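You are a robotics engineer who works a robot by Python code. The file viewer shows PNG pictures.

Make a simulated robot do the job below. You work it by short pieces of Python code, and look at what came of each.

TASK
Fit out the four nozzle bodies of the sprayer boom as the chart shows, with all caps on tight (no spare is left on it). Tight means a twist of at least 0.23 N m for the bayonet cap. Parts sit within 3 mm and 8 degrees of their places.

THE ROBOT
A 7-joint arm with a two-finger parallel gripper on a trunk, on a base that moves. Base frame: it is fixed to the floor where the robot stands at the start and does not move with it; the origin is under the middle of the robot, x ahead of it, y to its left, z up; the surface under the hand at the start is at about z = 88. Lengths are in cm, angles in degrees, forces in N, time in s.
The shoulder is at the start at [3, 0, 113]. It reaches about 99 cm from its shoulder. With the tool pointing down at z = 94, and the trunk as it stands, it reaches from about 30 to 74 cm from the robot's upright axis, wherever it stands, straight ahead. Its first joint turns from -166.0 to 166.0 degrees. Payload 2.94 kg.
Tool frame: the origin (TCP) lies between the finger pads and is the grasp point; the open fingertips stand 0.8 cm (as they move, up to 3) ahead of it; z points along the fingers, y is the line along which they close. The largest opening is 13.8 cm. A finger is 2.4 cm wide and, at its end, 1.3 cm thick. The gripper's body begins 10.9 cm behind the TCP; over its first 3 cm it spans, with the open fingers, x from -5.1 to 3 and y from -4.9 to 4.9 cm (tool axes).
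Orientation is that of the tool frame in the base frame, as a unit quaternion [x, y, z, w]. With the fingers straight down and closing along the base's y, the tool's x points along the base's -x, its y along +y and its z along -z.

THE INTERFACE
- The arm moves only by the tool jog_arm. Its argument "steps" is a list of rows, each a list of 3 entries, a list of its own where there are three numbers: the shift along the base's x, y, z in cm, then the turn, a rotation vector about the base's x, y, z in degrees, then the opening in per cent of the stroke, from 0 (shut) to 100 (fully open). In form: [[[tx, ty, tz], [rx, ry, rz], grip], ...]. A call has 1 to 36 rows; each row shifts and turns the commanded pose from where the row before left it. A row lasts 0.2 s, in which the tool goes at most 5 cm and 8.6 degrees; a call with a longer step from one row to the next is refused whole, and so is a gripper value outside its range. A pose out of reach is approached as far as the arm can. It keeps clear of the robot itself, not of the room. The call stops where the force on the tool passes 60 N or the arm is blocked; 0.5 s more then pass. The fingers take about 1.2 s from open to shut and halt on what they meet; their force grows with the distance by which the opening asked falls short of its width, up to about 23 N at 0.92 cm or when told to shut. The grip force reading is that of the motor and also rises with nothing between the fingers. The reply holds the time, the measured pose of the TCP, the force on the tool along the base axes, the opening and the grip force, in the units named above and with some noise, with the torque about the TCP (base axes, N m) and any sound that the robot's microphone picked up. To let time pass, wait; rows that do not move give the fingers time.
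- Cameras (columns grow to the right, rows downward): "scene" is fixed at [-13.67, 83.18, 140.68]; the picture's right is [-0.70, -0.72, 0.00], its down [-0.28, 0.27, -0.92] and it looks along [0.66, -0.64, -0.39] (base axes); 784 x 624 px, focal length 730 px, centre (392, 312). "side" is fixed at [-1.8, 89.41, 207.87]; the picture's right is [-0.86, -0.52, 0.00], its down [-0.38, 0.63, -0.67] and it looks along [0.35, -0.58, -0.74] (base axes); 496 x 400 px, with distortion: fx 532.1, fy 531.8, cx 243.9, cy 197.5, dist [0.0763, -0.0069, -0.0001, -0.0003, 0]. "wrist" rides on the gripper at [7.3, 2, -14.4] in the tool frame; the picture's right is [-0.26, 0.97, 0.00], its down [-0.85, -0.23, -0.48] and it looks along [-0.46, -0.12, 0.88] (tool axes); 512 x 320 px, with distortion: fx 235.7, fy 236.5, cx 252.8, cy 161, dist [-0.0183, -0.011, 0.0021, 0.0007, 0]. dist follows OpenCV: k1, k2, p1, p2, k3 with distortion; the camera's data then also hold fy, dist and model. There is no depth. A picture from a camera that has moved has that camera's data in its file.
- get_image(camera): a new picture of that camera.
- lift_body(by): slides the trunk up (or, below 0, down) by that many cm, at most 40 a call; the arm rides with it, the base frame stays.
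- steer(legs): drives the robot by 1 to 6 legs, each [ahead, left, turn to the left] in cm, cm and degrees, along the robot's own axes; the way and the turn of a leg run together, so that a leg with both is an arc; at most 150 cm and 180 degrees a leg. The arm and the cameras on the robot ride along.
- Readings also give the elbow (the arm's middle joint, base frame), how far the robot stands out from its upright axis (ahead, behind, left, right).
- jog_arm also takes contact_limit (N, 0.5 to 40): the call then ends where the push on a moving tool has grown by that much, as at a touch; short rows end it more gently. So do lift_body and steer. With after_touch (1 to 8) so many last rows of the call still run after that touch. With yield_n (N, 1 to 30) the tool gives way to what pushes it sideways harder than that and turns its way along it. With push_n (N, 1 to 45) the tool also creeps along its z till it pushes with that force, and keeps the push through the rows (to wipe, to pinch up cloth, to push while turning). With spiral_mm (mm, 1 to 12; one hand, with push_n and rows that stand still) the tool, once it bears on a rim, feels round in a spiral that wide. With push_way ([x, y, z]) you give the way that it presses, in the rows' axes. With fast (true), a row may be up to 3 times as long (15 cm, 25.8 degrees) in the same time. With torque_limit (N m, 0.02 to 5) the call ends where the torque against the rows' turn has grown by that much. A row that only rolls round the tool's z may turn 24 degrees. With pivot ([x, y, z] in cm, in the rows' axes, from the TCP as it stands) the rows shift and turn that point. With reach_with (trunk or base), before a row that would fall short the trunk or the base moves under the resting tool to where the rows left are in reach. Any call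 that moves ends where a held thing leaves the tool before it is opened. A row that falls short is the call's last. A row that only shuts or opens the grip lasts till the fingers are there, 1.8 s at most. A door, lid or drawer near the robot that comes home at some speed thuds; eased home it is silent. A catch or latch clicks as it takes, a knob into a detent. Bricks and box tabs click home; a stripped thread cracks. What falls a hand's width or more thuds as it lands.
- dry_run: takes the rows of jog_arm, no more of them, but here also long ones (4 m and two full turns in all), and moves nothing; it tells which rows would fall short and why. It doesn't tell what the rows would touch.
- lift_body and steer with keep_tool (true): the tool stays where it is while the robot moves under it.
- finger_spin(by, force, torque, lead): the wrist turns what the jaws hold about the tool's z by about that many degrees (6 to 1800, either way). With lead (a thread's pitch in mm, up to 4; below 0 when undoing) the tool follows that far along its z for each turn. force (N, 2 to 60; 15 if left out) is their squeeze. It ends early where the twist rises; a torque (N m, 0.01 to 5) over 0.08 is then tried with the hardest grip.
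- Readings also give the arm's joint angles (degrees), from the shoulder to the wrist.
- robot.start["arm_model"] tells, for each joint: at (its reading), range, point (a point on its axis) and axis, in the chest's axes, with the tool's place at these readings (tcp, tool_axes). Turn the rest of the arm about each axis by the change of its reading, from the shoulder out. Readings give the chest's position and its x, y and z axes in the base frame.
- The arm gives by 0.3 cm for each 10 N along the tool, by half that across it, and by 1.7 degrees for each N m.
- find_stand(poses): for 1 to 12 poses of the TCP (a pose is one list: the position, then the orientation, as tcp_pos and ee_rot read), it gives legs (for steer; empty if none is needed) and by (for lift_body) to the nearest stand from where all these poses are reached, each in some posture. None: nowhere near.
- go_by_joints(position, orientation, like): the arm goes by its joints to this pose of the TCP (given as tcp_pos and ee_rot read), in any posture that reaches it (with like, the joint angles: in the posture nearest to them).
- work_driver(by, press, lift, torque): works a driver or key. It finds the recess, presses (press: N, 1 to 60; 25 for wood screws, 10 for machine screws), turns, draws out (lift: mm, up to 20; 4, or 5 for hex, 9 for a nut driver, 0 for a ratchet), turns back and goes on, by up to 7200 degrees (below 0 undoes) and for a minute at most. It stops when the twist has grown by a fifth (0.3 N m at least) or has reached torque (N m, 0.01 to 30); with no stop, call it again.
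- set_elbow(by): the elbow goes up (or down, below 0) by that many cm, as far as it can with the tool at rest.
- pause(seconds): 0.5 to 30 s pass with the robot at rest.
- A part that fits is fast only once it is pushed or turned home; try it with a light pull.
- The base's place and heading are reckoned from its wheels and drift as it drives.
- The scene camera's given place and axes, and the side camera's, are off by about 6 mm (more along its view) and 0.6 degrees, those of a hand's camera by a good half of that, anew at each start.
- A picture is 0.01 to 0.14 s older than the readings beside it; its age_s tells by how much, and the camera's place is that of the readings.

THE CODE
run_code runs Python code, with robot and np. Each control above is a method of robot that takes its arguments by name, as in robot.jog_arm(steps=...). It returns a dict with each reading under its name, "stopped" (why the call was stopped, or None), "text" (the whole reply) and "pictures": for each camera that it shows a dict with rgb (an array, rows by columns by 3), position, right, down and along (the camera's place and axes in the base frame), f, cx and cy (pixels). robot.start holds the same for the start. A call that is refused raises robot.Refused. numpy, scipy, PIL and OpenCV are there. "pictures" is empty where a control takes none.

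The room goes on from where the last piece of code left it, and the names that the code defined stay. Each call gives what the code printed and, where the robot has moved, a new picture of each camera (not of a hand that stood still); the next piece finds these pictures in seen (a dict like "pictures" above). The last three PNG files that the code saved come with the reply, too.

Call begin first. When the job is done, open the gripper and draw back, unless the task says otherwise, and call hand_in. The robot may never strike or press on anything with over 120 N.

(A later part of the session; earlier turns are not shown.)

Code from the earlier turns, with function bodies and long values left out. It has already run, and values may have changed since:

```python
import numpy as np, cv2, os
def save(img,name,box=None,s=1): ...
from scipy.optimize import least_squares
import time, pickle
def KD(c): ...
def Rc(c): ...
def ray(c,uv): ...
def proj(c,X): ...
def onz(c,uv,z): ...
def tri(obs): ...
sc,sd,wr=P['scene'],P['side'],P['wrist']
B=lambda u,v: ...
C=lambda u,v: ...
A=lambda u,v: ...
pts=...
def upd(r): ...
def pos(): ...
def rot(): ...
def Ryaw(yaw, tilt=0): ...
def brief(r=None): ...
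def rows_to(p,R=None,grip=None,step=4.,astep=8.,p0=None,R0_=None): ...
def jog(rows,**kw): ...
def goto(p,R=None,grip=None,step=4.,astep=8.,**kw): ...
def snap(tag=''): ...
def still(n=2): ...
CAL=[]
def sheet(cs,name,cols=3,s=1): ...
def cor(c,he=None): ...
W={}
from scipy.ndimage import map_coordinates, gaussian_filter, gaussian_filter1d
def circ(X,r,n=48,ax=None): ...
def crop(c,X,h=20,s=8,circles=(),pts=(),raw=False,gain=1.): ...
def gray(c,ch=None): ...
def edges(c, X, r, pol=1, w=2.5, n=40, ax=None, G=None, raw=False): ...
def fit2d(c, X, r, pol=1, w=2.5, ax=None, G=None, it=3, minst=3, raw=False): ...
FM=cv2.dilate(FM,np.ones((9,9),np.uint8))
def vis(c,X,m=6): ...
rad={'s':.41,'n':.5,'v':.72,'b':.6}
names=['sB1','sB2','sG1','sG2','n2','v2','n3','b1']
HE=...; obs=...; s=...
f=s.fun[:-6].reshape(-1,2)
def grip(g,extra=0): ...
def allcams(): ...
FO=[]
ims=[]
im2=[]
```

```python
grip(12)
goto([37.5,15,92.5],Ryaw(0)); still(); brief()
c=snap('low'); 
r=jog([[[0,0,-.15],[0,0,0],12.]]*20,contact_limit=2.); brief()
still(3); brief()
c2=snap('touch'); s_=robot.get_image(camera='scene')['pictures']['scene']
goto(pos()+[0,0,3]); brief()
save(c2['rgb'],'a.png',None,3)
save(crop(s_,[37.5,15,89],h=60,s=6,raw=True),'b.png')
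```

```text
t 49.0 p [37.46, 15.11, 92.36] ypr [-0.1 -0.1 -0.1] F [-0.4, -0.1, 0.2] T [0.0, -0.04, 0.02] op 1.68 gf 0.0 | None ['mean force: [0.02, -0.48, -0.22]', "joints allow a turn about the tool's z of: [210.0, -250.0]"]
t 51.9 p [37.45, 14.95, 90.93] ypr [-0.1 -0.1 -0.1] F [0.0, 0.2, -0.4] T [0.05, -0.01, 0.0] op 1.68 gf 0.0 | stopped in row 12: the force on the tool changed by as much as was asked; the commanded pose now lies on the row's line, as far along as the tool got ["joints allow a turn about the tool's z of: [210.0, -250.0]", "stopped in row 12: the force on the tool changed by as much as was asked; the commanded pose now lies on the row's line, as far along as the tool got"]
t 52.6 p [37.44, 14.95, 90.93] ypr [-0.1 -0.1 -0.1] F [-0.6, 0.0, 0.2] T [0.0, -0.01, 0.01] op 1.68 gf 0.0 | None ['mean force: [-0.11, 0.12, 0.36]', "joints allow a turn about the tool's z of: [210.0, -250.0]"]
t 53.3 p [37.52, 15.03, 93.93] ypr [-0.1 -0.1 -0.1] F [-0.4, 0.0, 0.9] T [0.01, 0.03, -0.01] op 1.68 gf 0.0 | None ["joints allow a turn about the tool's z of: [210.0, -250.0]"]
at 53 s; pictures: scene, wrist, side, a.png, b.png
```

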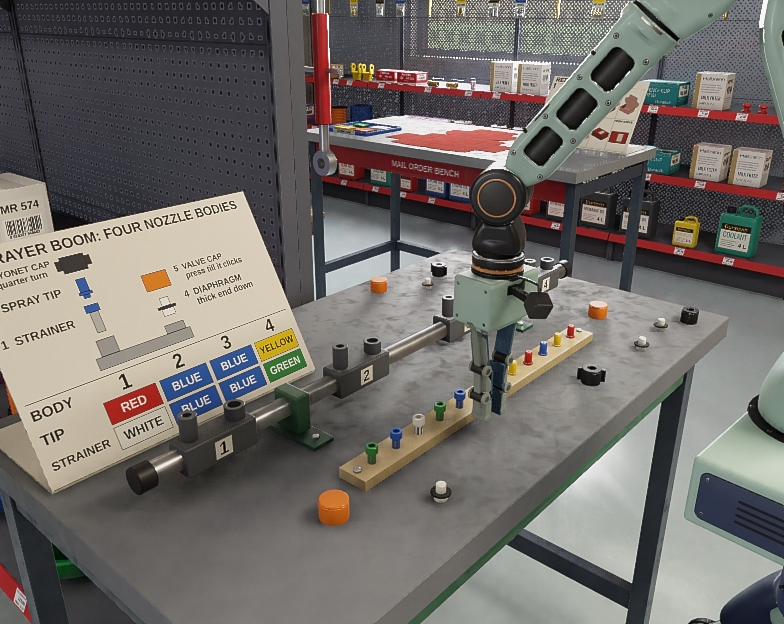

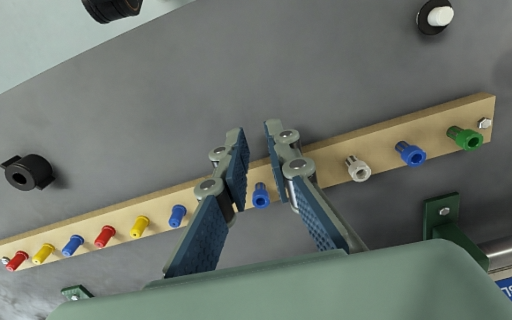

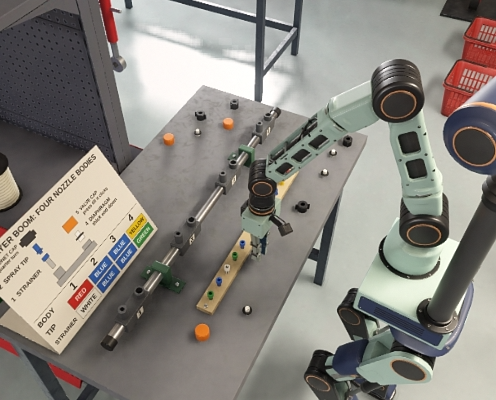

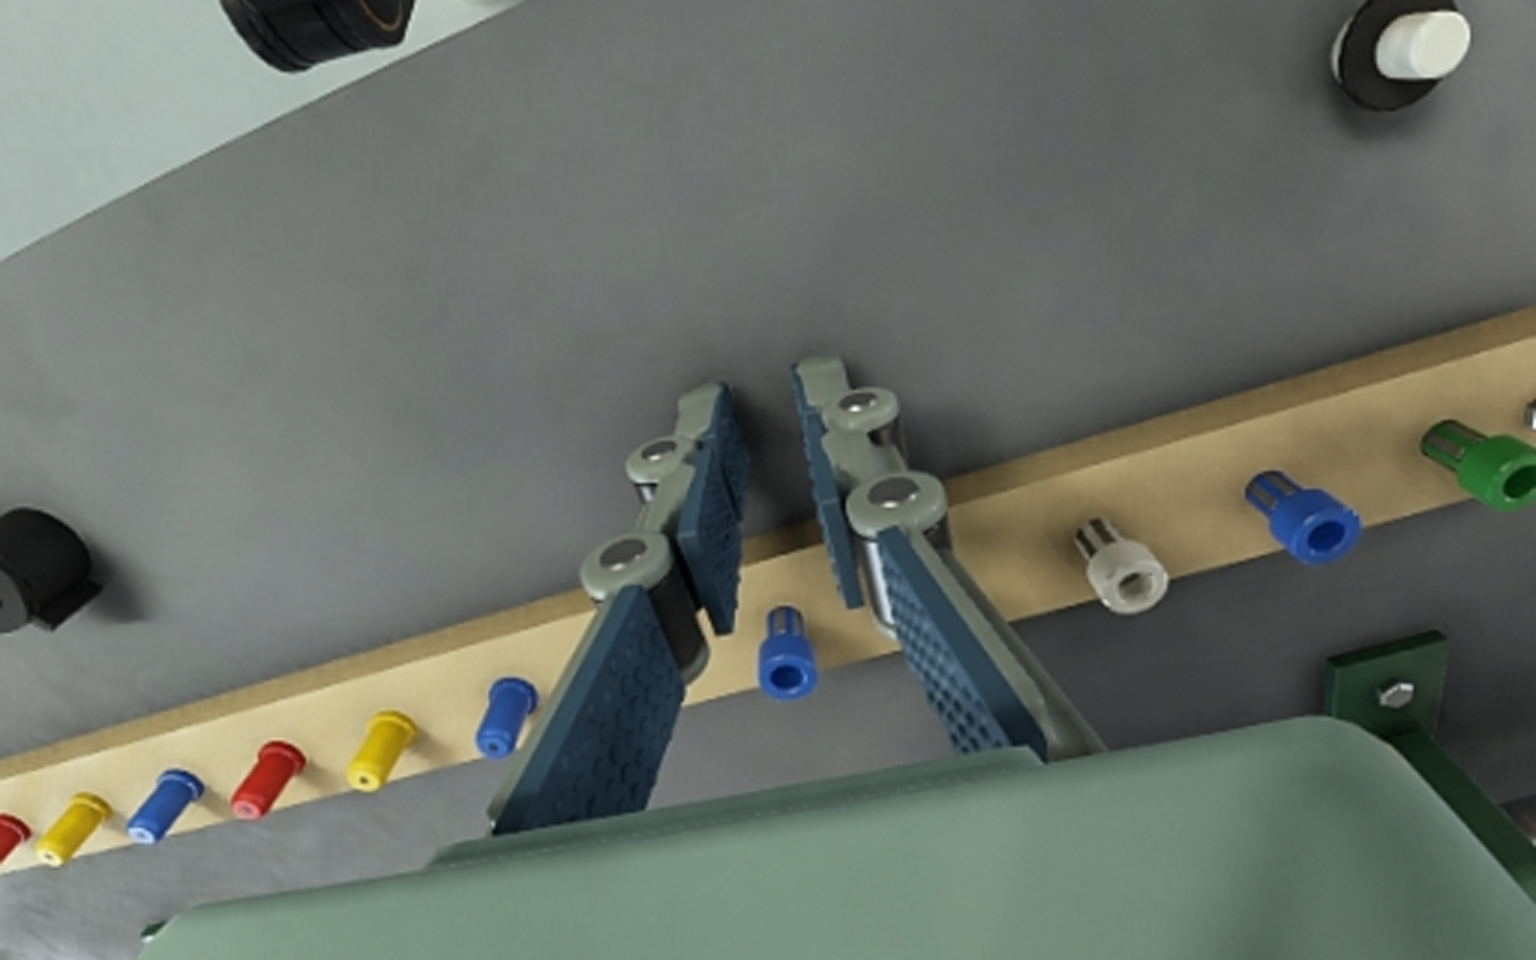

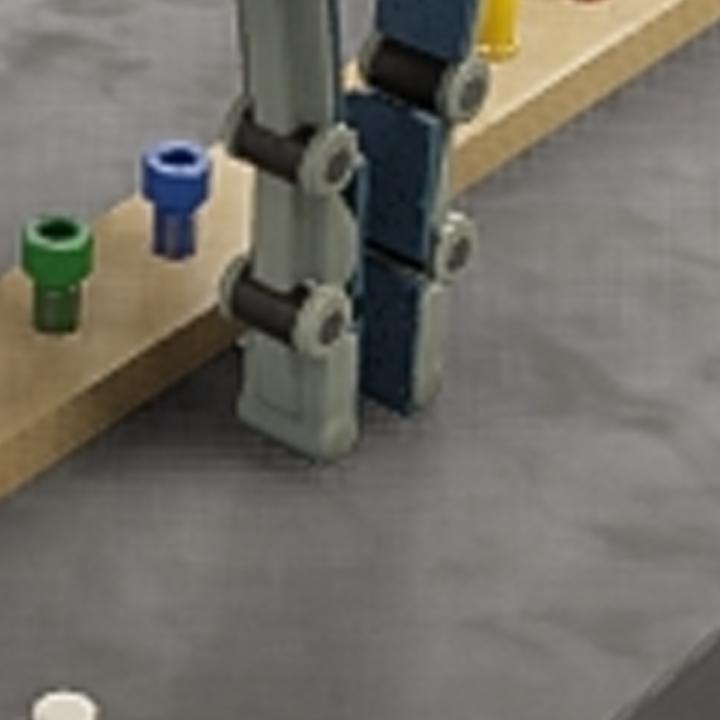

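```python
goto([37.5,15,91.6]); 
r=jog([[[0,0,-.1],[0,0,0],12.]]*14,contact_limit=4.); brief()
still(3); brief()
goto(pos()+[0,0,5]); 
goto([42,15,104],Ryaw(0),100)
SV=[]
for p,y,t in [([40,33,102],0,0),([50,42,104],0,0),([54,40,104],25,0),([57,20,103],0,0),([59,-4,103],0,0),([61,-29,103],0,0),([68,-20,106],0,5),([78,-25,104],-15,22),([62,-33,104],-30,0),([48,-33,102],0,0),([38,-33,102],0,0),([38,-12,102],0,0)]:
    goto(p,Ryaw(y,t)); still(); brief(); SV.append(snap('sv'))
sheet(SV,'a.png')
```

```text
t 56.3 p [37.37, 15.09, 90.87] ypr [-0.1 -0.1 -0.1] F [-0.4, 0.0, 0.6] T [0.02, -0.01, 0.02] op 1.68 gf 0.0 | stopped in row 9: the force on the tool changed by as much as was asked; the commanded pose now lies on the row's line, as far along as the tool got ["joints allow a turn about the tool's z of: [210.0, -250.0]", "stopped in row 9: the force on the tool changed by as much as was asked; the commanded pose now lies on the row's line, as far along as the tool got"]
t 57.0 p [37.37, 15.09, 90.87] ypr [-0.1 -0.1 -0.1] F [0.8, 0.0, -0.2] T [0.01, -0.01, 0.0] op 1.68 gf 0.0 | None ['mean force: [0.19, -0.08, 0.33]', "joints allow a turn about the tool's z of: [210.0, -250.0]"]
t 60.9 p [40.11, 32.97, 101.94] ypr [-0.2 -0.1 -0.1] F [-0.6, 0.0, 0.1] T [0.01, 0.0, 0.02] op 13.81 gf 0.0 | None ['mean force: [-0.33, 0.03, 0.38]', "joints allow a turn about the tool's z of: [180.0, -260.0]"]
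t 62.6 p [50.01, 41.95, 104.09] ypr [ 0.3 -0.1  0.1] F [-0.6, 0.5, 0.3] T [0.01, -0.02, -0.01] op 13.81 gf 0.0 | None ['mean force: [-0.08, 0.11, 0.37]', "joints allow a turn about the tool's z of: [140.0, -240.0]"]
t 64.3 p [53.98, 40.18, 103.89] ypr [24.6  0.1 -0.1] F [-0.2, -0.4, 0.3] T [-0.01, 0.0, -0.01] op 13.81 gf 0.1 | None ['mean force: [0.07, 0.13, -0.02]', "joints allow a turn about the tool's z of: [170.0, -200.0]"]
t 66.4 p [56.92, 19.86, 102.87] ypr [0.  0.1 0.1] F [-0.4, -0.6, -1.2] T [-0.03, -0.01, 0.03] op 13.81 gf 0.0 | None ['mean force: [-0.01, -0.06, 0.1]', "joints allow a turn about the tool's z of: [180.0, -220.0]"]
t 68.6 p [58.91, -3.99, 103.04] ypr [0.2 0.1 0.1] F [0.0, 0.2, 0.5] T [0.0, -0.01, -0.01] op 13.81 gf 0.0 | None ['mean force: [0.48, 0.0, 0.15]', "joints allow a turn about the tool's z of: [210.0, -200.0]"]
t 70.9 p [61.0, -29.01, 103.02] ypr [ 0.2 -0.2 -0.2] F [-0.3, -0.2, 0.6] T [-0.02, 0.02, 0.0] op 13.81 gf 0.0 | None ['mean force: [-0.14, -0.14, -0.06]', "joints allow a turn about the tool's z of: [210.0, -160.0]"]
t 72.5 p [68.12, -19.99, 105.95] ypr [-0.3 -4.9  0. ] F [0.4, -0.4, -0.2] T [0.0, -0.03, -0.02] op 13.81 gf 0.0 | None ['mean force: [-0.07, 0.65, -0.16]', "joints allow a turn about the tool's z of: [200.0, -160.0]"]
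t 74.2 p [78.01, -24.95, 104.1] ypr [-14.6 -22.1  -0.2] F [-0.4, -0.6, 0.0] T [0.0, -0.01, 0.01] op 13.81 gf 0.1 | None ['mean force: [-0.14, -0.19, 0.17]', "joints allow a turn about the tool's z of: [180.0, -170.0]"]
t 76.3 p [62.0, -33.06, 104.2] ypr [-30.3  -0.1   0. ] F [0.5, 0.1, -0.6] T [0.0, -0.04, -0.02] op 13.81 gf 0.1 | None ['mean force: [0.12, -0.2, -0.14]', "joints allow a turn about the tool's z of: [180.0, -180.0]"]
t 78.1 p [47.97, -32.98, 101.69] ypr [0.1 0.2 0. ] F [-1.3, -0.4, -0.9] T [-0.01, -0.01, -0.02] op 13.81 gf 0.1 | None ['mean force: [0.25, 0.23, 0.31]', "joints allow a turn about the tool's z of: [240.0, -170.0]"]
t 79.6 p [38.13, -32.89, 102.16] ypr [0.  0.1 0. ] F [-0.4, 0.0, -0.1] T [-0.02, -0.02, 0.01] op 13.81 gf 0.0 | None ['mean force: [0.05, 0.15, 0.1]', "joints allow a turn about the tool's z of: [260.0, -180.0]"]
t 81.7 p [37.82, -12.06, 101.72] ypr [-0.1 -0.2  0. ] F [0.1, 0.4, -0.5] T [-0.03, 0.02, -0.01] op 13.81 gf 0.1 | None ['mean force: [0.19, -0.14, 0.12]', "joints allow a turn about the tool's z of: [190.0, -160.0]"]
at 82 s; pictures: scene, wrist, side, a.png
```

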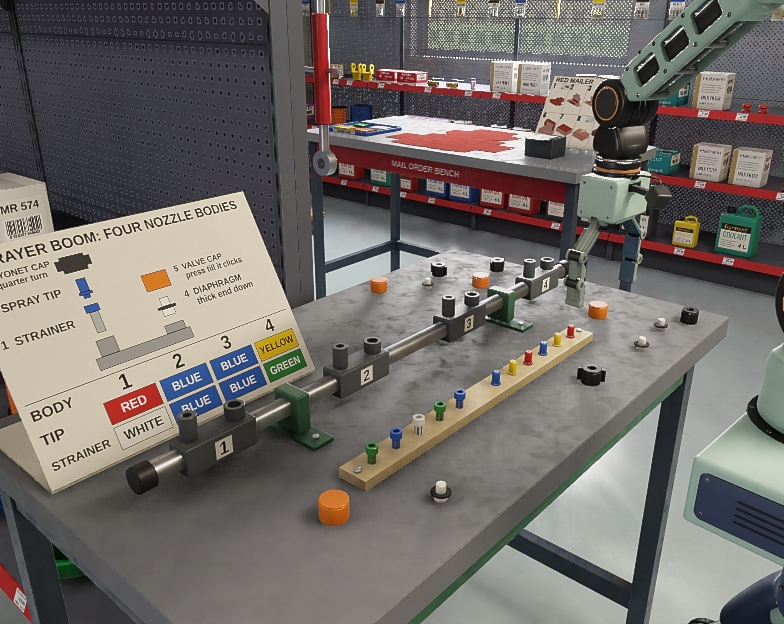

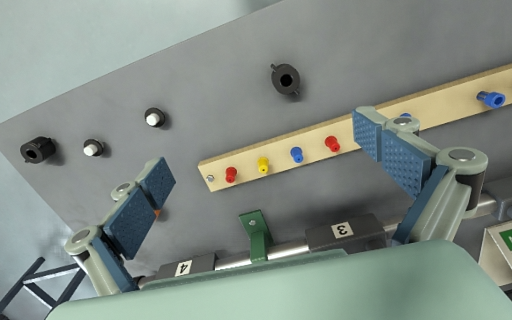

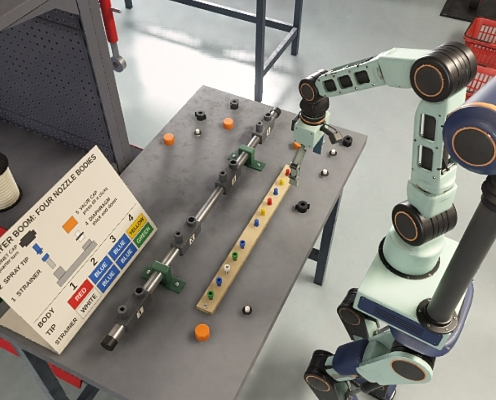

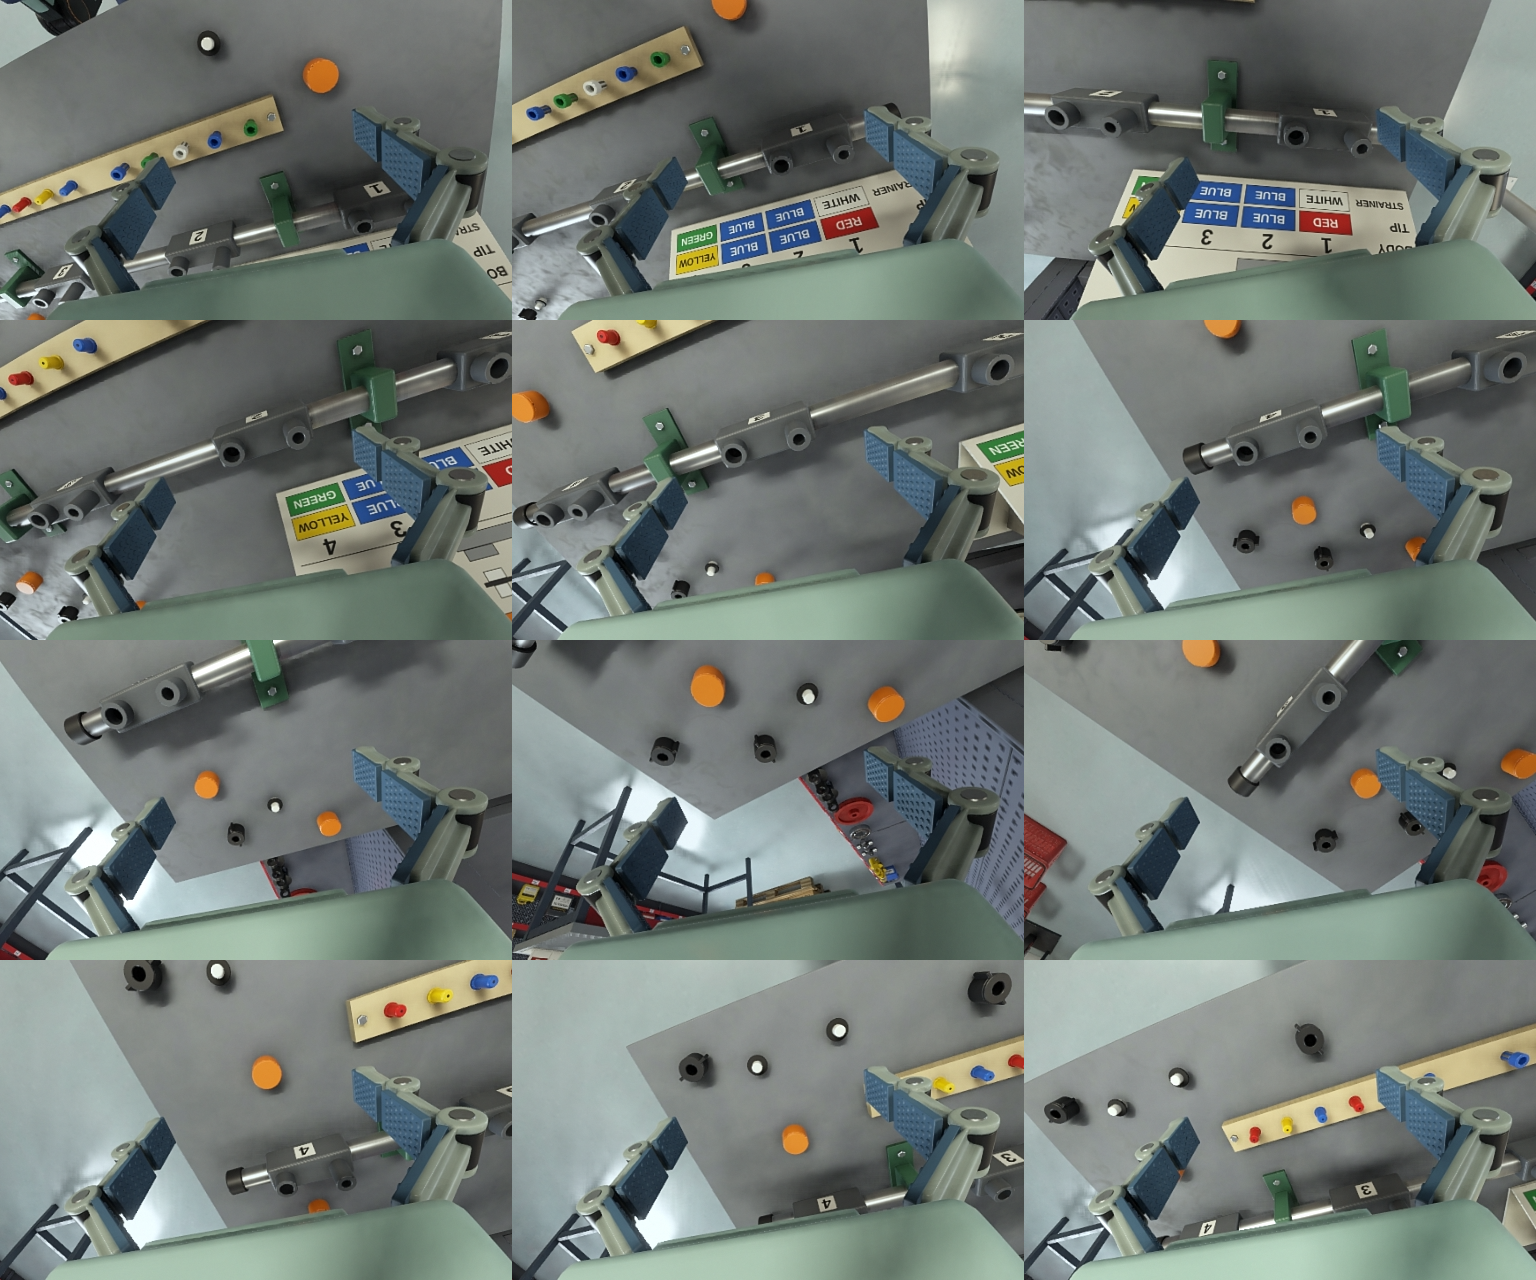

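```python
man2={0:dict(d1=(207,44),o1=(321,76),v1=(366,222)),
1:dict(v1=(782,165),n1=(843,154),o1=(730,5)),
2:dict(v1=(1296,137),n1=(1362,148),v2=(1057,118),n2=(1110,127)),
3:dict(v2=(231,454),n2=(298,437),v1=(498,368),n3=(74,514),v3=(38,521),tB1=(83,345),tY1=(47,363),tR1=(15,380)),
4:dict(v3=(733,455),n3=(798,439),v2=(1000,369),n4=(578,512),v4=(544,517),tR2=(606,337),d4=(711,569),b4=(679,592)),
5:dict(v4=(1245,453),n4=(1310,437),v3=(1512,367),o3=(1304,513),d4=(1369,533),b4=(1324,560),b3=(1244,545)),
6:dict(v4=(115,716),n4=(167,693),o3=(206,787),d4=(275,807),b4=(235,838),o4=(331,826)),
7:dict(o3=(708,690),d4=(808,696),o4=(889,707),b4=(765,753),b3=(662,755)),
8:dict(v4=(1277,750),n4=(1328,697),o3=(1367,785),b3=(1325,843),o4=(1525,765)),
9:dict(o2=(266,1074),v4=(286,1189),n4=(347,1183),b2=(139,974),d3=(217,971),tR2=(402,1011),tY2=(448,996),tB2=(492,982)),
10:dict(b2=(691,1070),d3=(757,1067),d2=(839,1031),o2=(795,1142),b1=(998,988),tY2=(950,1086),tB2=(988,1075)),
11:dict(b2=(1057,1113),d3=(1113,1110),d2=(1176,1079),b1=(1310,1041),tR2=(1254,1138),tY2=(1288,1128),tB2=(1323,1118),tR1=(1359,1106))}
OB={}
for i,d in man2.items():
    for k,(u,v) in d.items(): OB.setdefault(k,[]).append((SV[i],(u-512*(i%3)-.4,v-320*(i//3)-.4)))
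for k,uv in dict(tB1=(516,331),tY1=(417,371),tR1=(327,404),tB2=(239,435),tY2=(160,466),tR2=(86,497)).items(): OB[k].append((CAL[1],(uv[0]/3-.33,uv[1]/3-.33)))
for k,uv in dict(tB1=(496,746),tY1=(365,780),tR1=(246,809),tB2=(142,835),tY2=(50,857),d1=(1443,40)).items(): OB[k].append((c2,(uv[0]/3-.33,uv[1]/3-.33)))
for k,o in OB.items():
    if len(o)>1:
        X=tri([(cor(c),uv) for c,uv in o]); W[k]=X
        print(k,X.round(2),[np.round(np.linalg.norm(proj(cor(c),X)-uv),1).item() for c,uv in o])
W['sW']=(W['sB1']+W['sG2'])/2
FIX={}
for nm,j,cam in [('scene',0,sc),('side',1,sd)]:
    ks=[k for k in pts if k in W and k not in('o1',)]
    s=least_squares(lambda x:np.concatenate([proj(cor(cam,x),W[k])-pts[k][j] for k in ks]),np.zeros(6),loss='soft_l1')
    FIX[nm]=s.x; print(nm,s.x.round(2),np.std(s.fun))
SC=cor(sc,FIX['scene']); SD=cor(sd,FIX['side'])
for k in ['corner','chartTR','chartBR','chartBL']:
    print(k,tri([(SC,pts[k][0]),(SD,pts[k][1])]).round(1))
print('torso',tri([(SC,(695,459)),(SD,(358,298))]).round(1),tri([(SC,(684,516)),(SD,(355,305))]).round(1))
print('edge',onz(SC,(408,615),87.9).round(1),onz(SC,(728,317),87.9).round(1))
```

```text
d1 [32.42 29.8  89.77] [0.4, 0.7]
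o1 [38.88 40.71 88.93] [1.4, 1.5]
v1 [55.83 42.3  95.18] [3.5, 1.7, 2.5, 1.6]
n1 [55.36 48.68 96.84] [0.4, 0.4]
v2 [57.66 17.18 95.69] [2.5, 1.3, 2.6]
n2 [57.26 23.7  97.  ] [0.9, 1.0]
n3 [59.15 -1.25 97.16] [1.8, 2.2]
v3 [59.56 -7.85 95.73] [1.9, 1.0, 1.6]
tB1 [44.16  5.01 91.06] [2.3, 1.7, 1.4]
tY1 [44.56  0.4  91.12] [1.5, 1.3, 0.7]
tR1 [44.83 -4.17 91.03] [1.2, 2.3, 0.5, 2.0]
n4 [ 60.96 -26.16  97.03] [0.6, 0.3, 1.4, 0.8, 0.7]
v4 [ 61.49 -32.79  95.46] [1.3, 0.3, 1.6, 0.9, 1.0]
tR2 [ 45.81 -17.57  91.06] [2.9, 0.5, 1.5, 2.0]
d4 [ 81.21 -19.89  89.03] [1.1, 1.0, 0.9, 1.2]
b4 [ 85.38 -27.81  89.24] [1.4, 2.0, 1.6, 1.8]
o3 [ 74.51 -28.84  89.87] [0.9, 0.6, 1.7, 1.0]
b3 [ 78.02 -39.08  89.99] [0.5, 1.0, 1.1]
o4 [ 87.4  -11.69  89.39] [0.6, 1.3, 0.4]
o2 [ 48.98 -32.08  90.05] [0.0, 0.0]
b2 [ 36.1  -41.79  89.91] [0.6, 1.0, 0.5]
d3 [ 37.83 -34.33  89.66] [0.2, 0.8, 0.8]
tY2 [ 45.42 -13.07  91.13] [0.5, 1.3, 1.3, 1.0, 2.7]
tB2 [45.11 -8.67 91.06] [0.8, 1.2, 1.0, 0.9, 2.7]
d2 [ 36.26 -24.56  89.57] [1.1, 1.0]
b1 [35.89 -8.3  90.24] [0.1, 0.1]
scene [-0.32  0.13 -0.29  0.19 -0.64 -0.34] 0.9387653092735383
side [-0.92  0.65 -0.3  -0.91 -1.34 -0.42] 0.557390041146203
corner [ 31.6 -49.   87.7]
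chartTR [ 83.2  21.1 113.9]
chartBR [67.9 20.1 87.9]
chartBL [65.2 61.9 87.4]
torso [ 8.7 19.  99.9] [ 9.6 15.3 90.3]
edge [22.5 45.2 87.9] [ 31.5 -48.6  87.9]
at 82 s; pictures: none, as the robot has not moved
```

```python
q=[0,1,0,0]
for nm,ps in dict(b1=[[55.4,48.7,100],[55.4,48.7,107],[42.7,22.8,94],[38.9,40.7,92],[32.4,29.8,92]],far=[[87.4,-11.7,92],[85.4,-27.8,92],[78,-39,92]],allb=[[55.4,48.7,100],[55.4,48.7,106],[61.5,-32.8,106],[36,-8,92]]).items():
    r=robot.find_stand(poses=[p+q for p in ps]); print(nm,r['text'])
sd2=robot.get_image(camera='side')['pictures']['side']; sc2=robot.get_image(camera='scene')['pictures']['scene']
save(sd2['rgb'],'a.png',(250,150,496,400),4)
save(CAL[9]['rgb'],'b.png',None,2.5)
save(CAL[3]['rgb'],'c.png',None,2.5)
```

```text
b1 legs: [[7.5, 15.0, 0.0]]
by: 10.0
far legs: [[75.0, -75.0, 0.0]]
by: 0.0
allb legs: [[7.5, 7.5, 0.0]]
by: 10.0
at 82 s; pictures: scene, wrist, side, a.png, b.png, c.png
```

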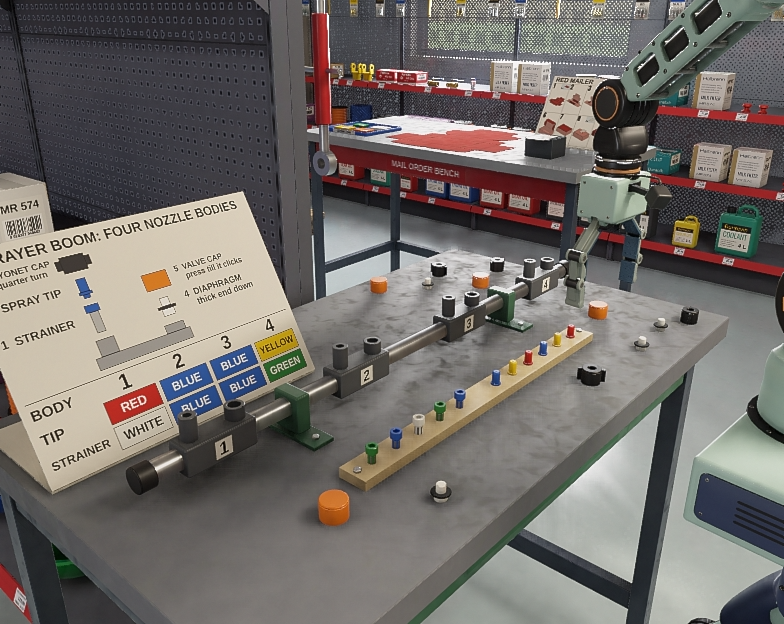

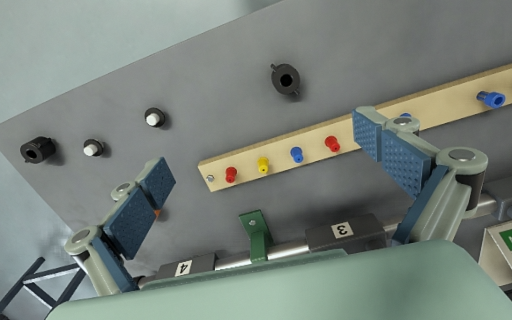

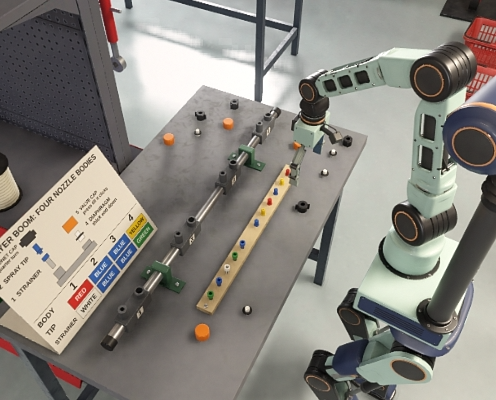

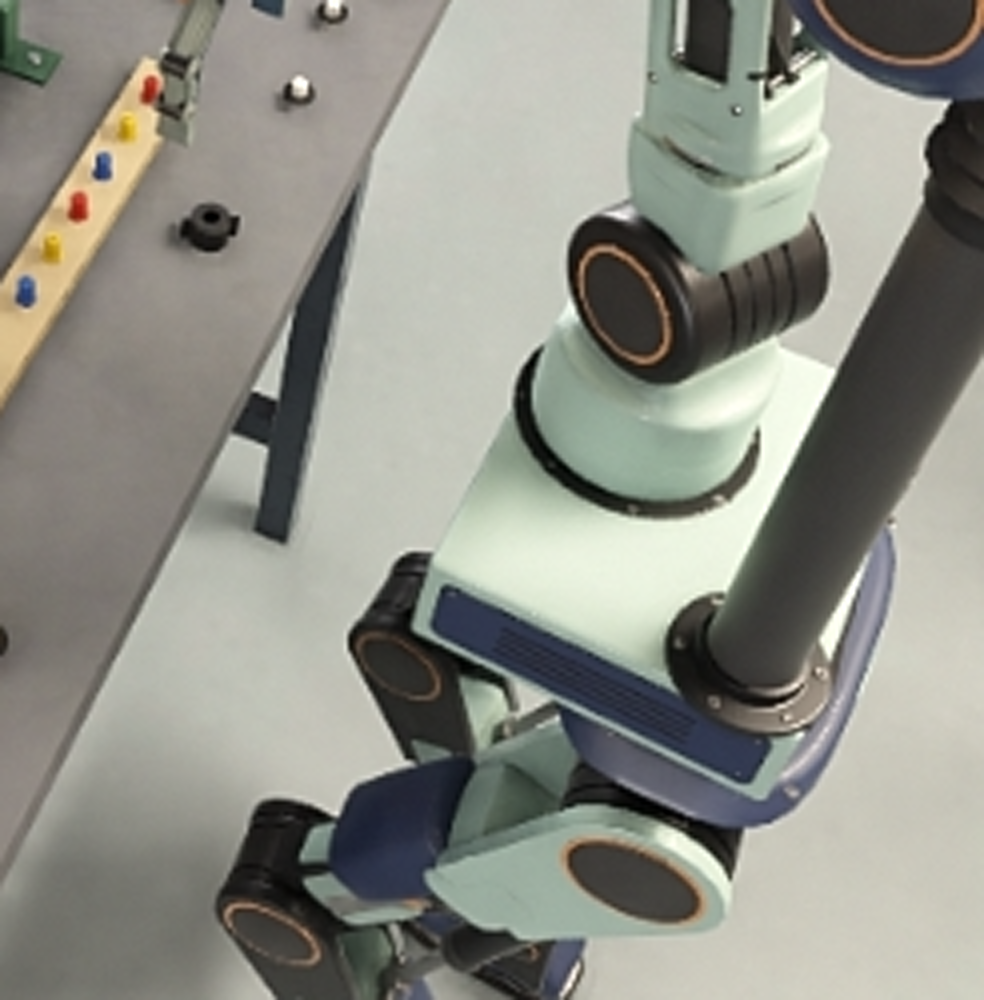

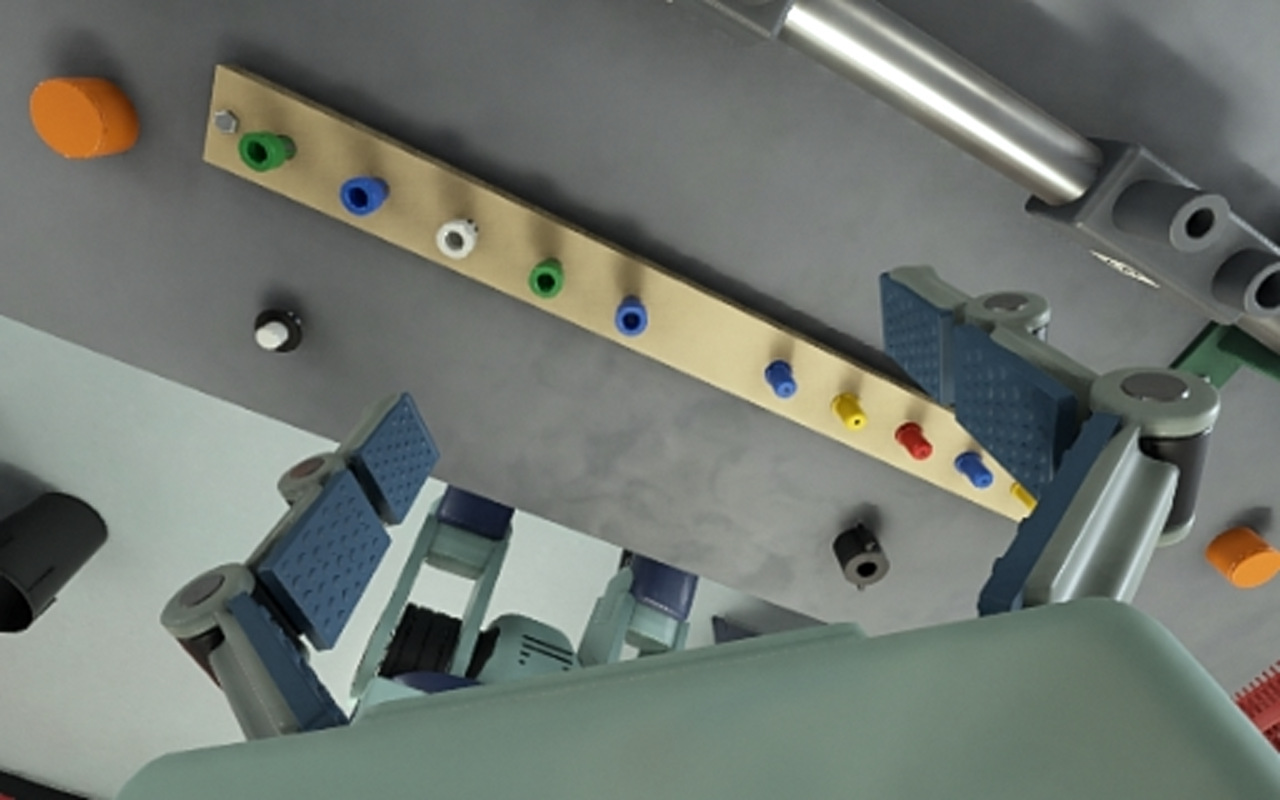

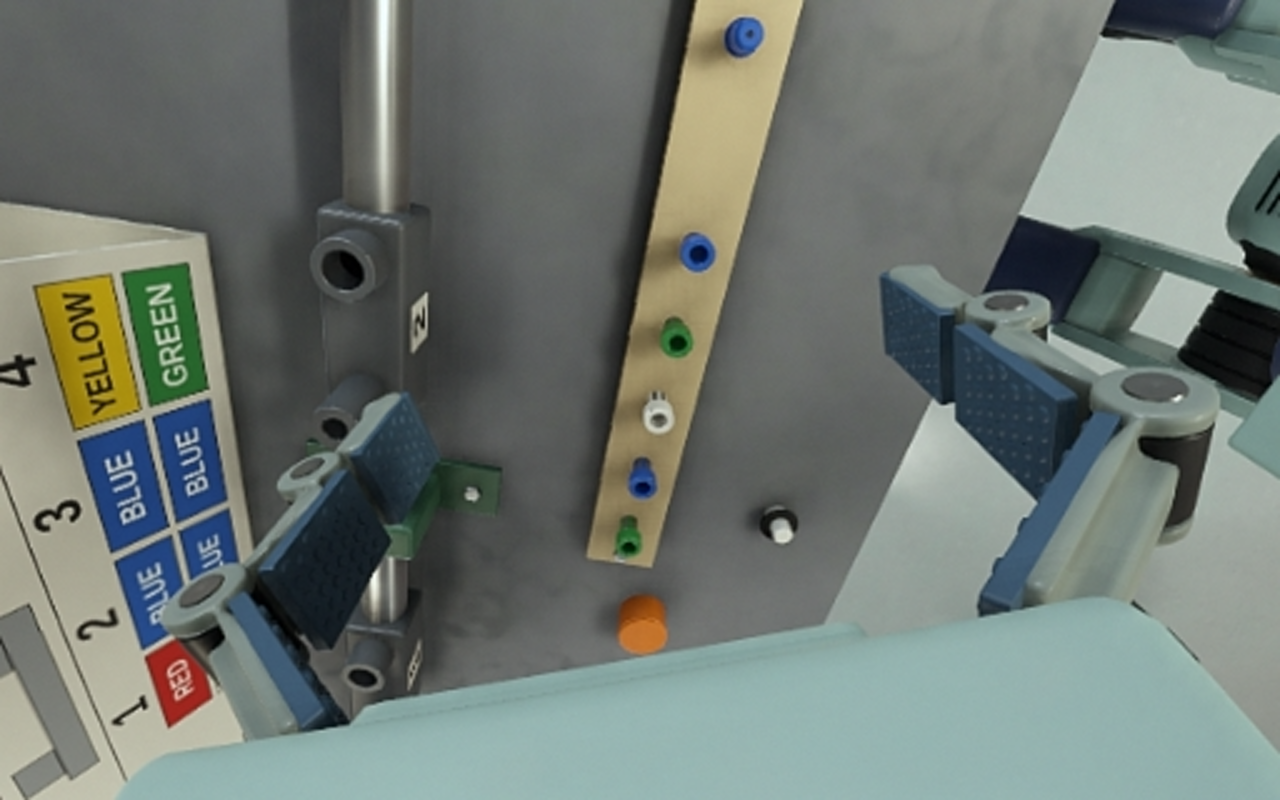

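```python
goto([45,-5,105],Ryaw(0))
r=upd(robot.lift_body(by=9)); print(r['text'])
r=upd(robot.steer(legs=[[8,-15,0]])); print(r['text'])
```

```text
time_s: 84.4
tcp_pos: [45.04, -5.01, 114.11]
ee_rot: [0.0, 1.0, 0.0, 0.002]
contact_force: [-0.4, 0.3, 0.1]
wrist_torque: [-0.03, 0.02, -0.01]
opening: 13.81
grip_force: 0.0
joint angles: [22.8, 12.3, 18.1, 109.6, -4.4, 58.5, -2.8]
elbow: [13.32, -3.44, 156.21]
trunk travel left (down, up): [-44.0, 1.4]
robot x, y, heading: [-0.01, 0.26, -0.2]
stands out: [50.2, 28.3, 28.3, 28.3]
chest position: [0.02, 0.07, 121.95]
chest axes: [[1.0, 0.0, 0.0001], [0.0, 1.0, -0.0001], [-0.0001, 0.0001, 1.0]]
time_s: 86.2
tcp_pos: [53.08, -20.01, 114.07]
ee_rot: [0.001, 1.0, 0.002, 0.001]
contact_force: [0.3, -0.6, -0.6]
wrist_torque: [0.03, 0.06, -0.01]
opening: 13.81
grip_force: 0.0
joint angles: [22.8, 12.3, 18.1, 109.5, -4.3, 58.7, -2.9]
elbow: [21.69, -18.17, 156.49]
trunk travel left (down, up): [-44.0, 1.3]
robot x, y, heading: [7.76, -14.79, -0.2]
stands out: [50.3, 28.3, 28.3, 28.3]
chest position: [7.99, -15.02, 121.96]
chest axes: [[1.0, 0.0003, -0.0005], [-0.0003, 1.0, 0.0009], [0.0005, -0.0009, 1.0]]
at 86 s; pictures: scene, wrist, side
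```

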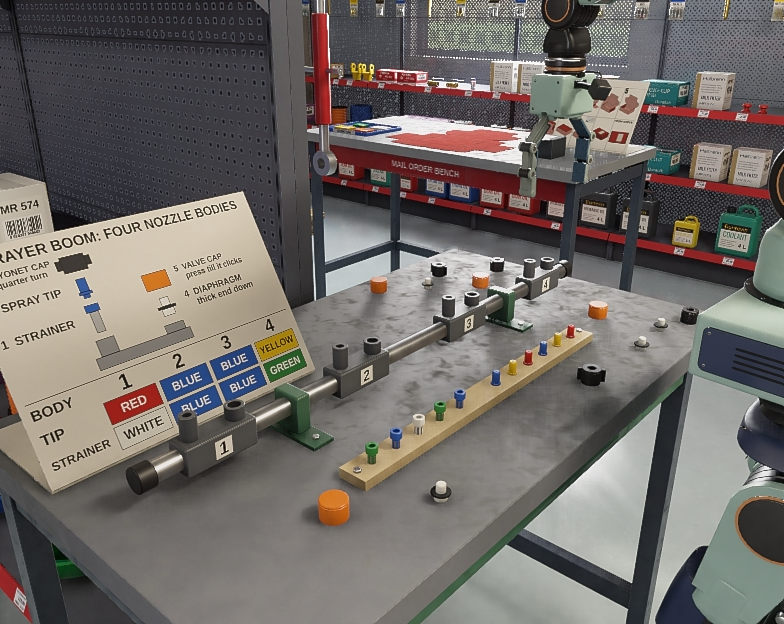

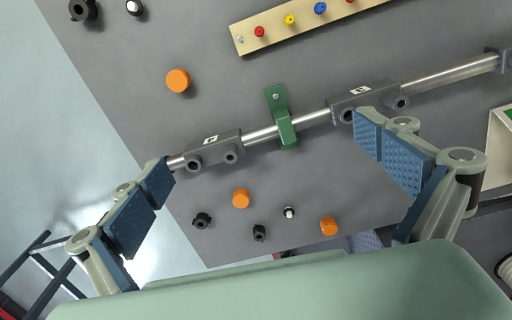

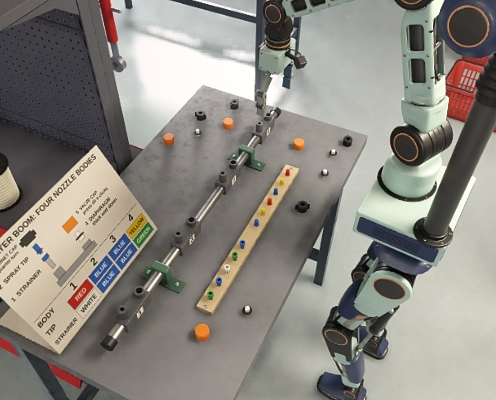

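```python
def dry(p,R):
    r=robot.dry_run(steps=rows_to(p,R,None,step=10,astep=20)); return r['text']
for k in ['o3','d4','b3','b4','o4']:
    for t in [0,10,20]:
        R=Ryaw(0,t); p=np.array([W[k][0],W[k][1],89.])-R.apply([0,0,2.2])
        print(k,t,dry(p,R).replace('\n',' | ')[:230])
goto([75,-25,102],Ryaw(0,0)); still(); brief()
c=snap('far'); save(c['rgb'],'a.png',None,3)
```

```text
o3 0 every row is in reach
o3 10 every row is in reach
o3 20 every row is in reach
d4 0 every row is in reach
d4 10 every row is in reach
d4 20 every row is in reach
b3 0 every row is in reach
b3 10 every row is in reach
b3 20 every row is in reach
b4 0 would fall short: row 5 (row 5: the arm is stretched; short by 5.1 cm and 0.0 degrees; no clear posture reaches the last pose from here; it does with the base 10.0 cm ahead and 0.0 to the left; it does with the tool turned by [0.0
b4 10 every row is in reach
b4 20 every row is in reach
o4 0 would fall short: row 5 (row 5: the arm is stretched; short by 6.3 cm and 0.0 degrees; no clear posture reaches the last pose from here; it does with the base 20.0 cm ahead and 0.0 to the left; it does with the tool turned by [0.0
o4 10 every row is in reach
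o4 20 every row is in reach
t 88.5 p [75.01, -24.93, 102.12] ypr [ 0.  -0.2  0. ] F [-0.2, 0.9, 0.3] T [0.02, 0.02, 0.01] op 13.81 gf 0.2 | None ['mean force: [0.1, -0.45, 0.12]', "joints allow a turn about the tool's z of: [200.0, -190.0]"]
at 89 s; pictures: scene, wrist, side, a.png
```

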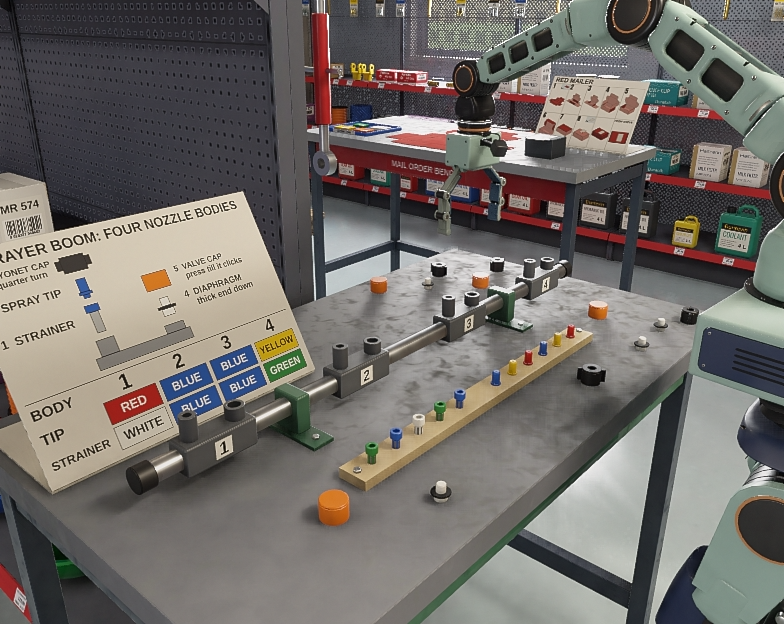

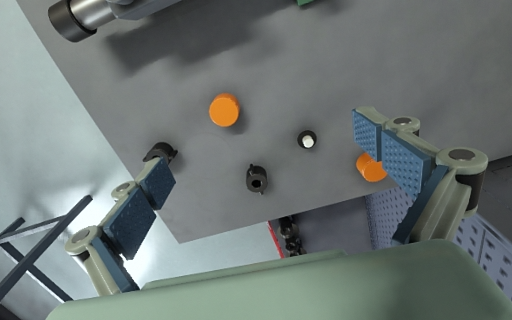

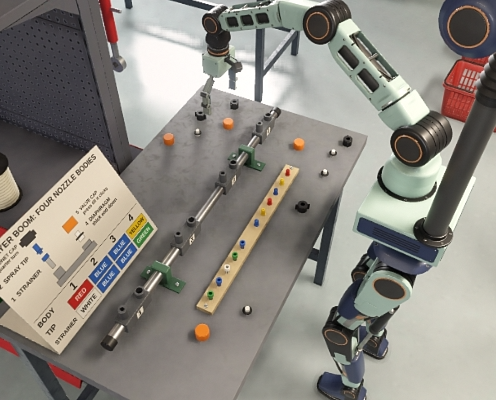

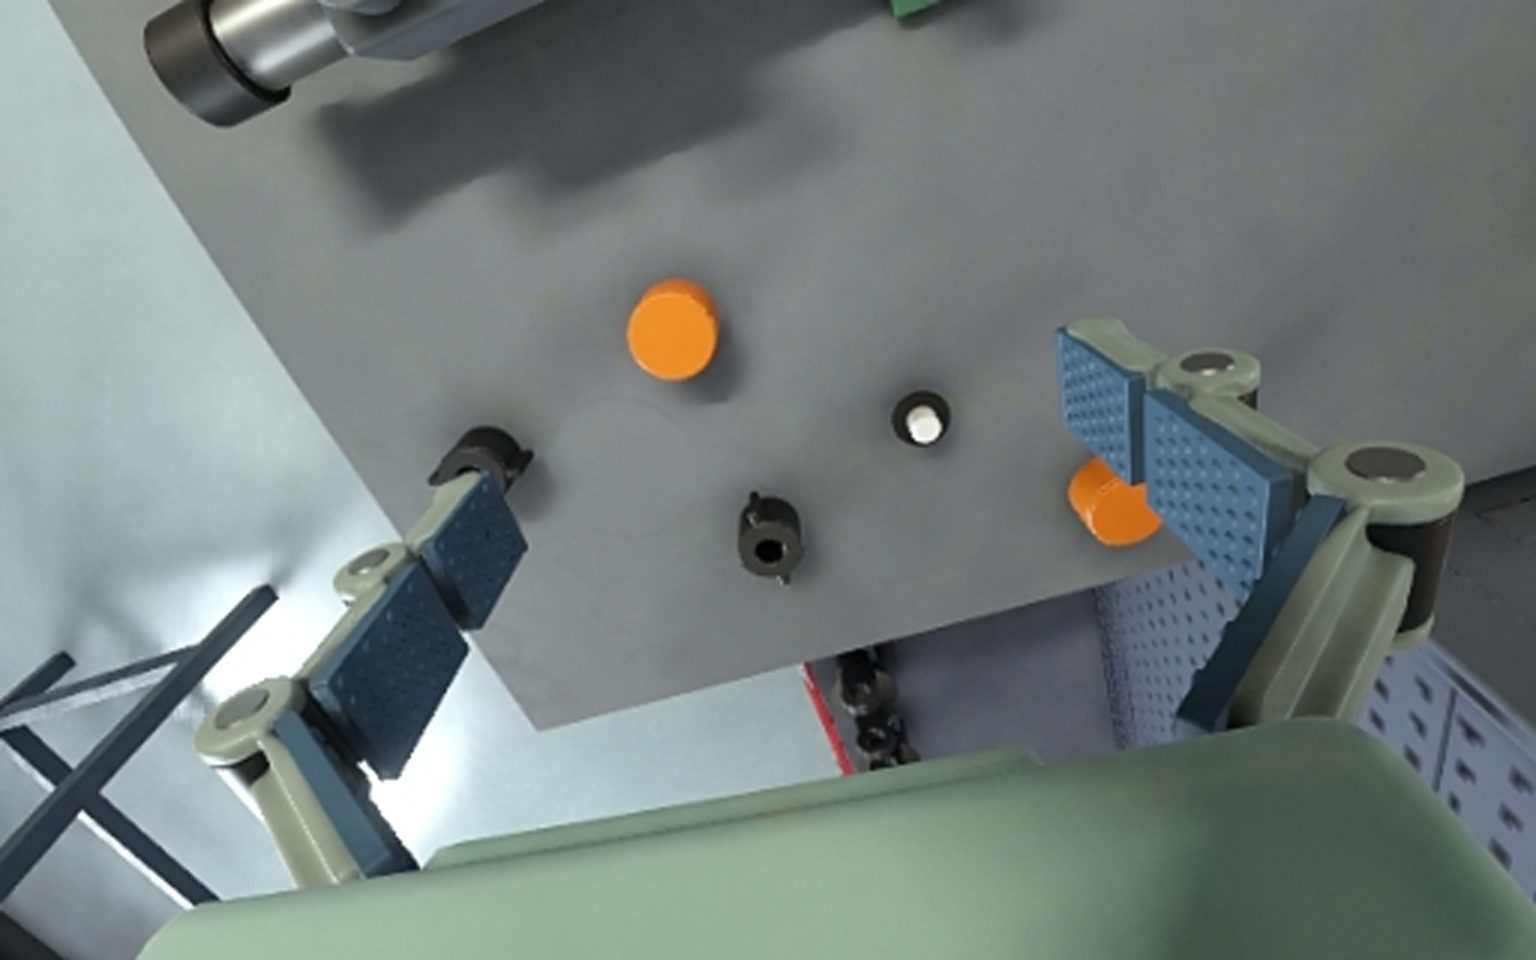

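```python
ZT=87.9; TIP=3.0
FV=[c]
for p,y,t in [([74.5,-28.8,95],0,0),([70,-22,96],20,0),([80,-20,95],0,8),([83,-28,96],0,15),([77,-38,96],0,8),([71,-38,96],-20,0)]:
    goto(p,Ryaw(y,t),55); still(); brief(); FV.append(snap('far'))
sheet(FV[1:],'a.png',2,1.5)
```

```text
t 90.0 p [74.54, -28.68, 94.91] ypr [-0.1  0.3 -0.2] F [-0.6, 0.8, 0.7] T [0.01, 0.03, 0.01] op 7.57 gf 0.1 | None ['mean force: [0.12, -0.16, 0.03]', "joints allow a turn about the tool's z of: [200.0, -180.0]"]
t 91.6 p [69.86, -22.2, 96.07] ypr [20.4 -0.2 -0. ] F [-0.7, 0.5, -0.4] T [0.0, 0.05, 0.01] op 7.57 gf 0.0 | None ['mean force: [-0.03, 0.22, -0.06]', "joints allow a turn about the tool's z of: [230.0, -180.0]"]
t 93.1 p [80.02, -19.97, 94.75] ypr [-0.1 -7.7  0.1] F [0.0, -0.2, -0.1] T [0.04, 0.03, 0.02] op 7.57 gf 0.0 | None ['mean force: [-0.24, 0.12, 0.04]', "joints allow a turn about the tool's z of: [190.0, -190.0]"]
t 94.6 p [82.91, -28.08, 96.19] ypr [  0.  -15.2   0. ] F [0.1, 0.5, -0.2] T [0.0, -0.03, -0.02] op 7.57 gf 0.1 | None ['mean force: [-0.56, -0.1, 0.03]', "joints allow a turn about the tool's z of: [200.0, -180.0]"]
t 96.1 p [77.3, -37.88, 96.08] ypr [ 0.  -8.1  0. ] F [-0.3, -0.6, -0.5] T [-0.02, -0.01, 0.01] op 7.57 gf 0.1 | None ['mean force: [0.18, 0.14, -0.37]', "joints allow a turn about the tool's z of: [210.0, -170.0]"]
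t 97.6 p [70.86, -37.98, 95.91] ypr [-20.4   0.1   0.1] F [0.2, 0.0, 0.5] T [0.0, 0.01, 0.05] op 7.57 gf 0.1 | None ['mean force: [-0.38, -0.03, 0.03]', "joints allow a turn about the tool's z of: [190.0, -200.0]"]
at 98 s; pictures: scene, wrist, side, a.png
```

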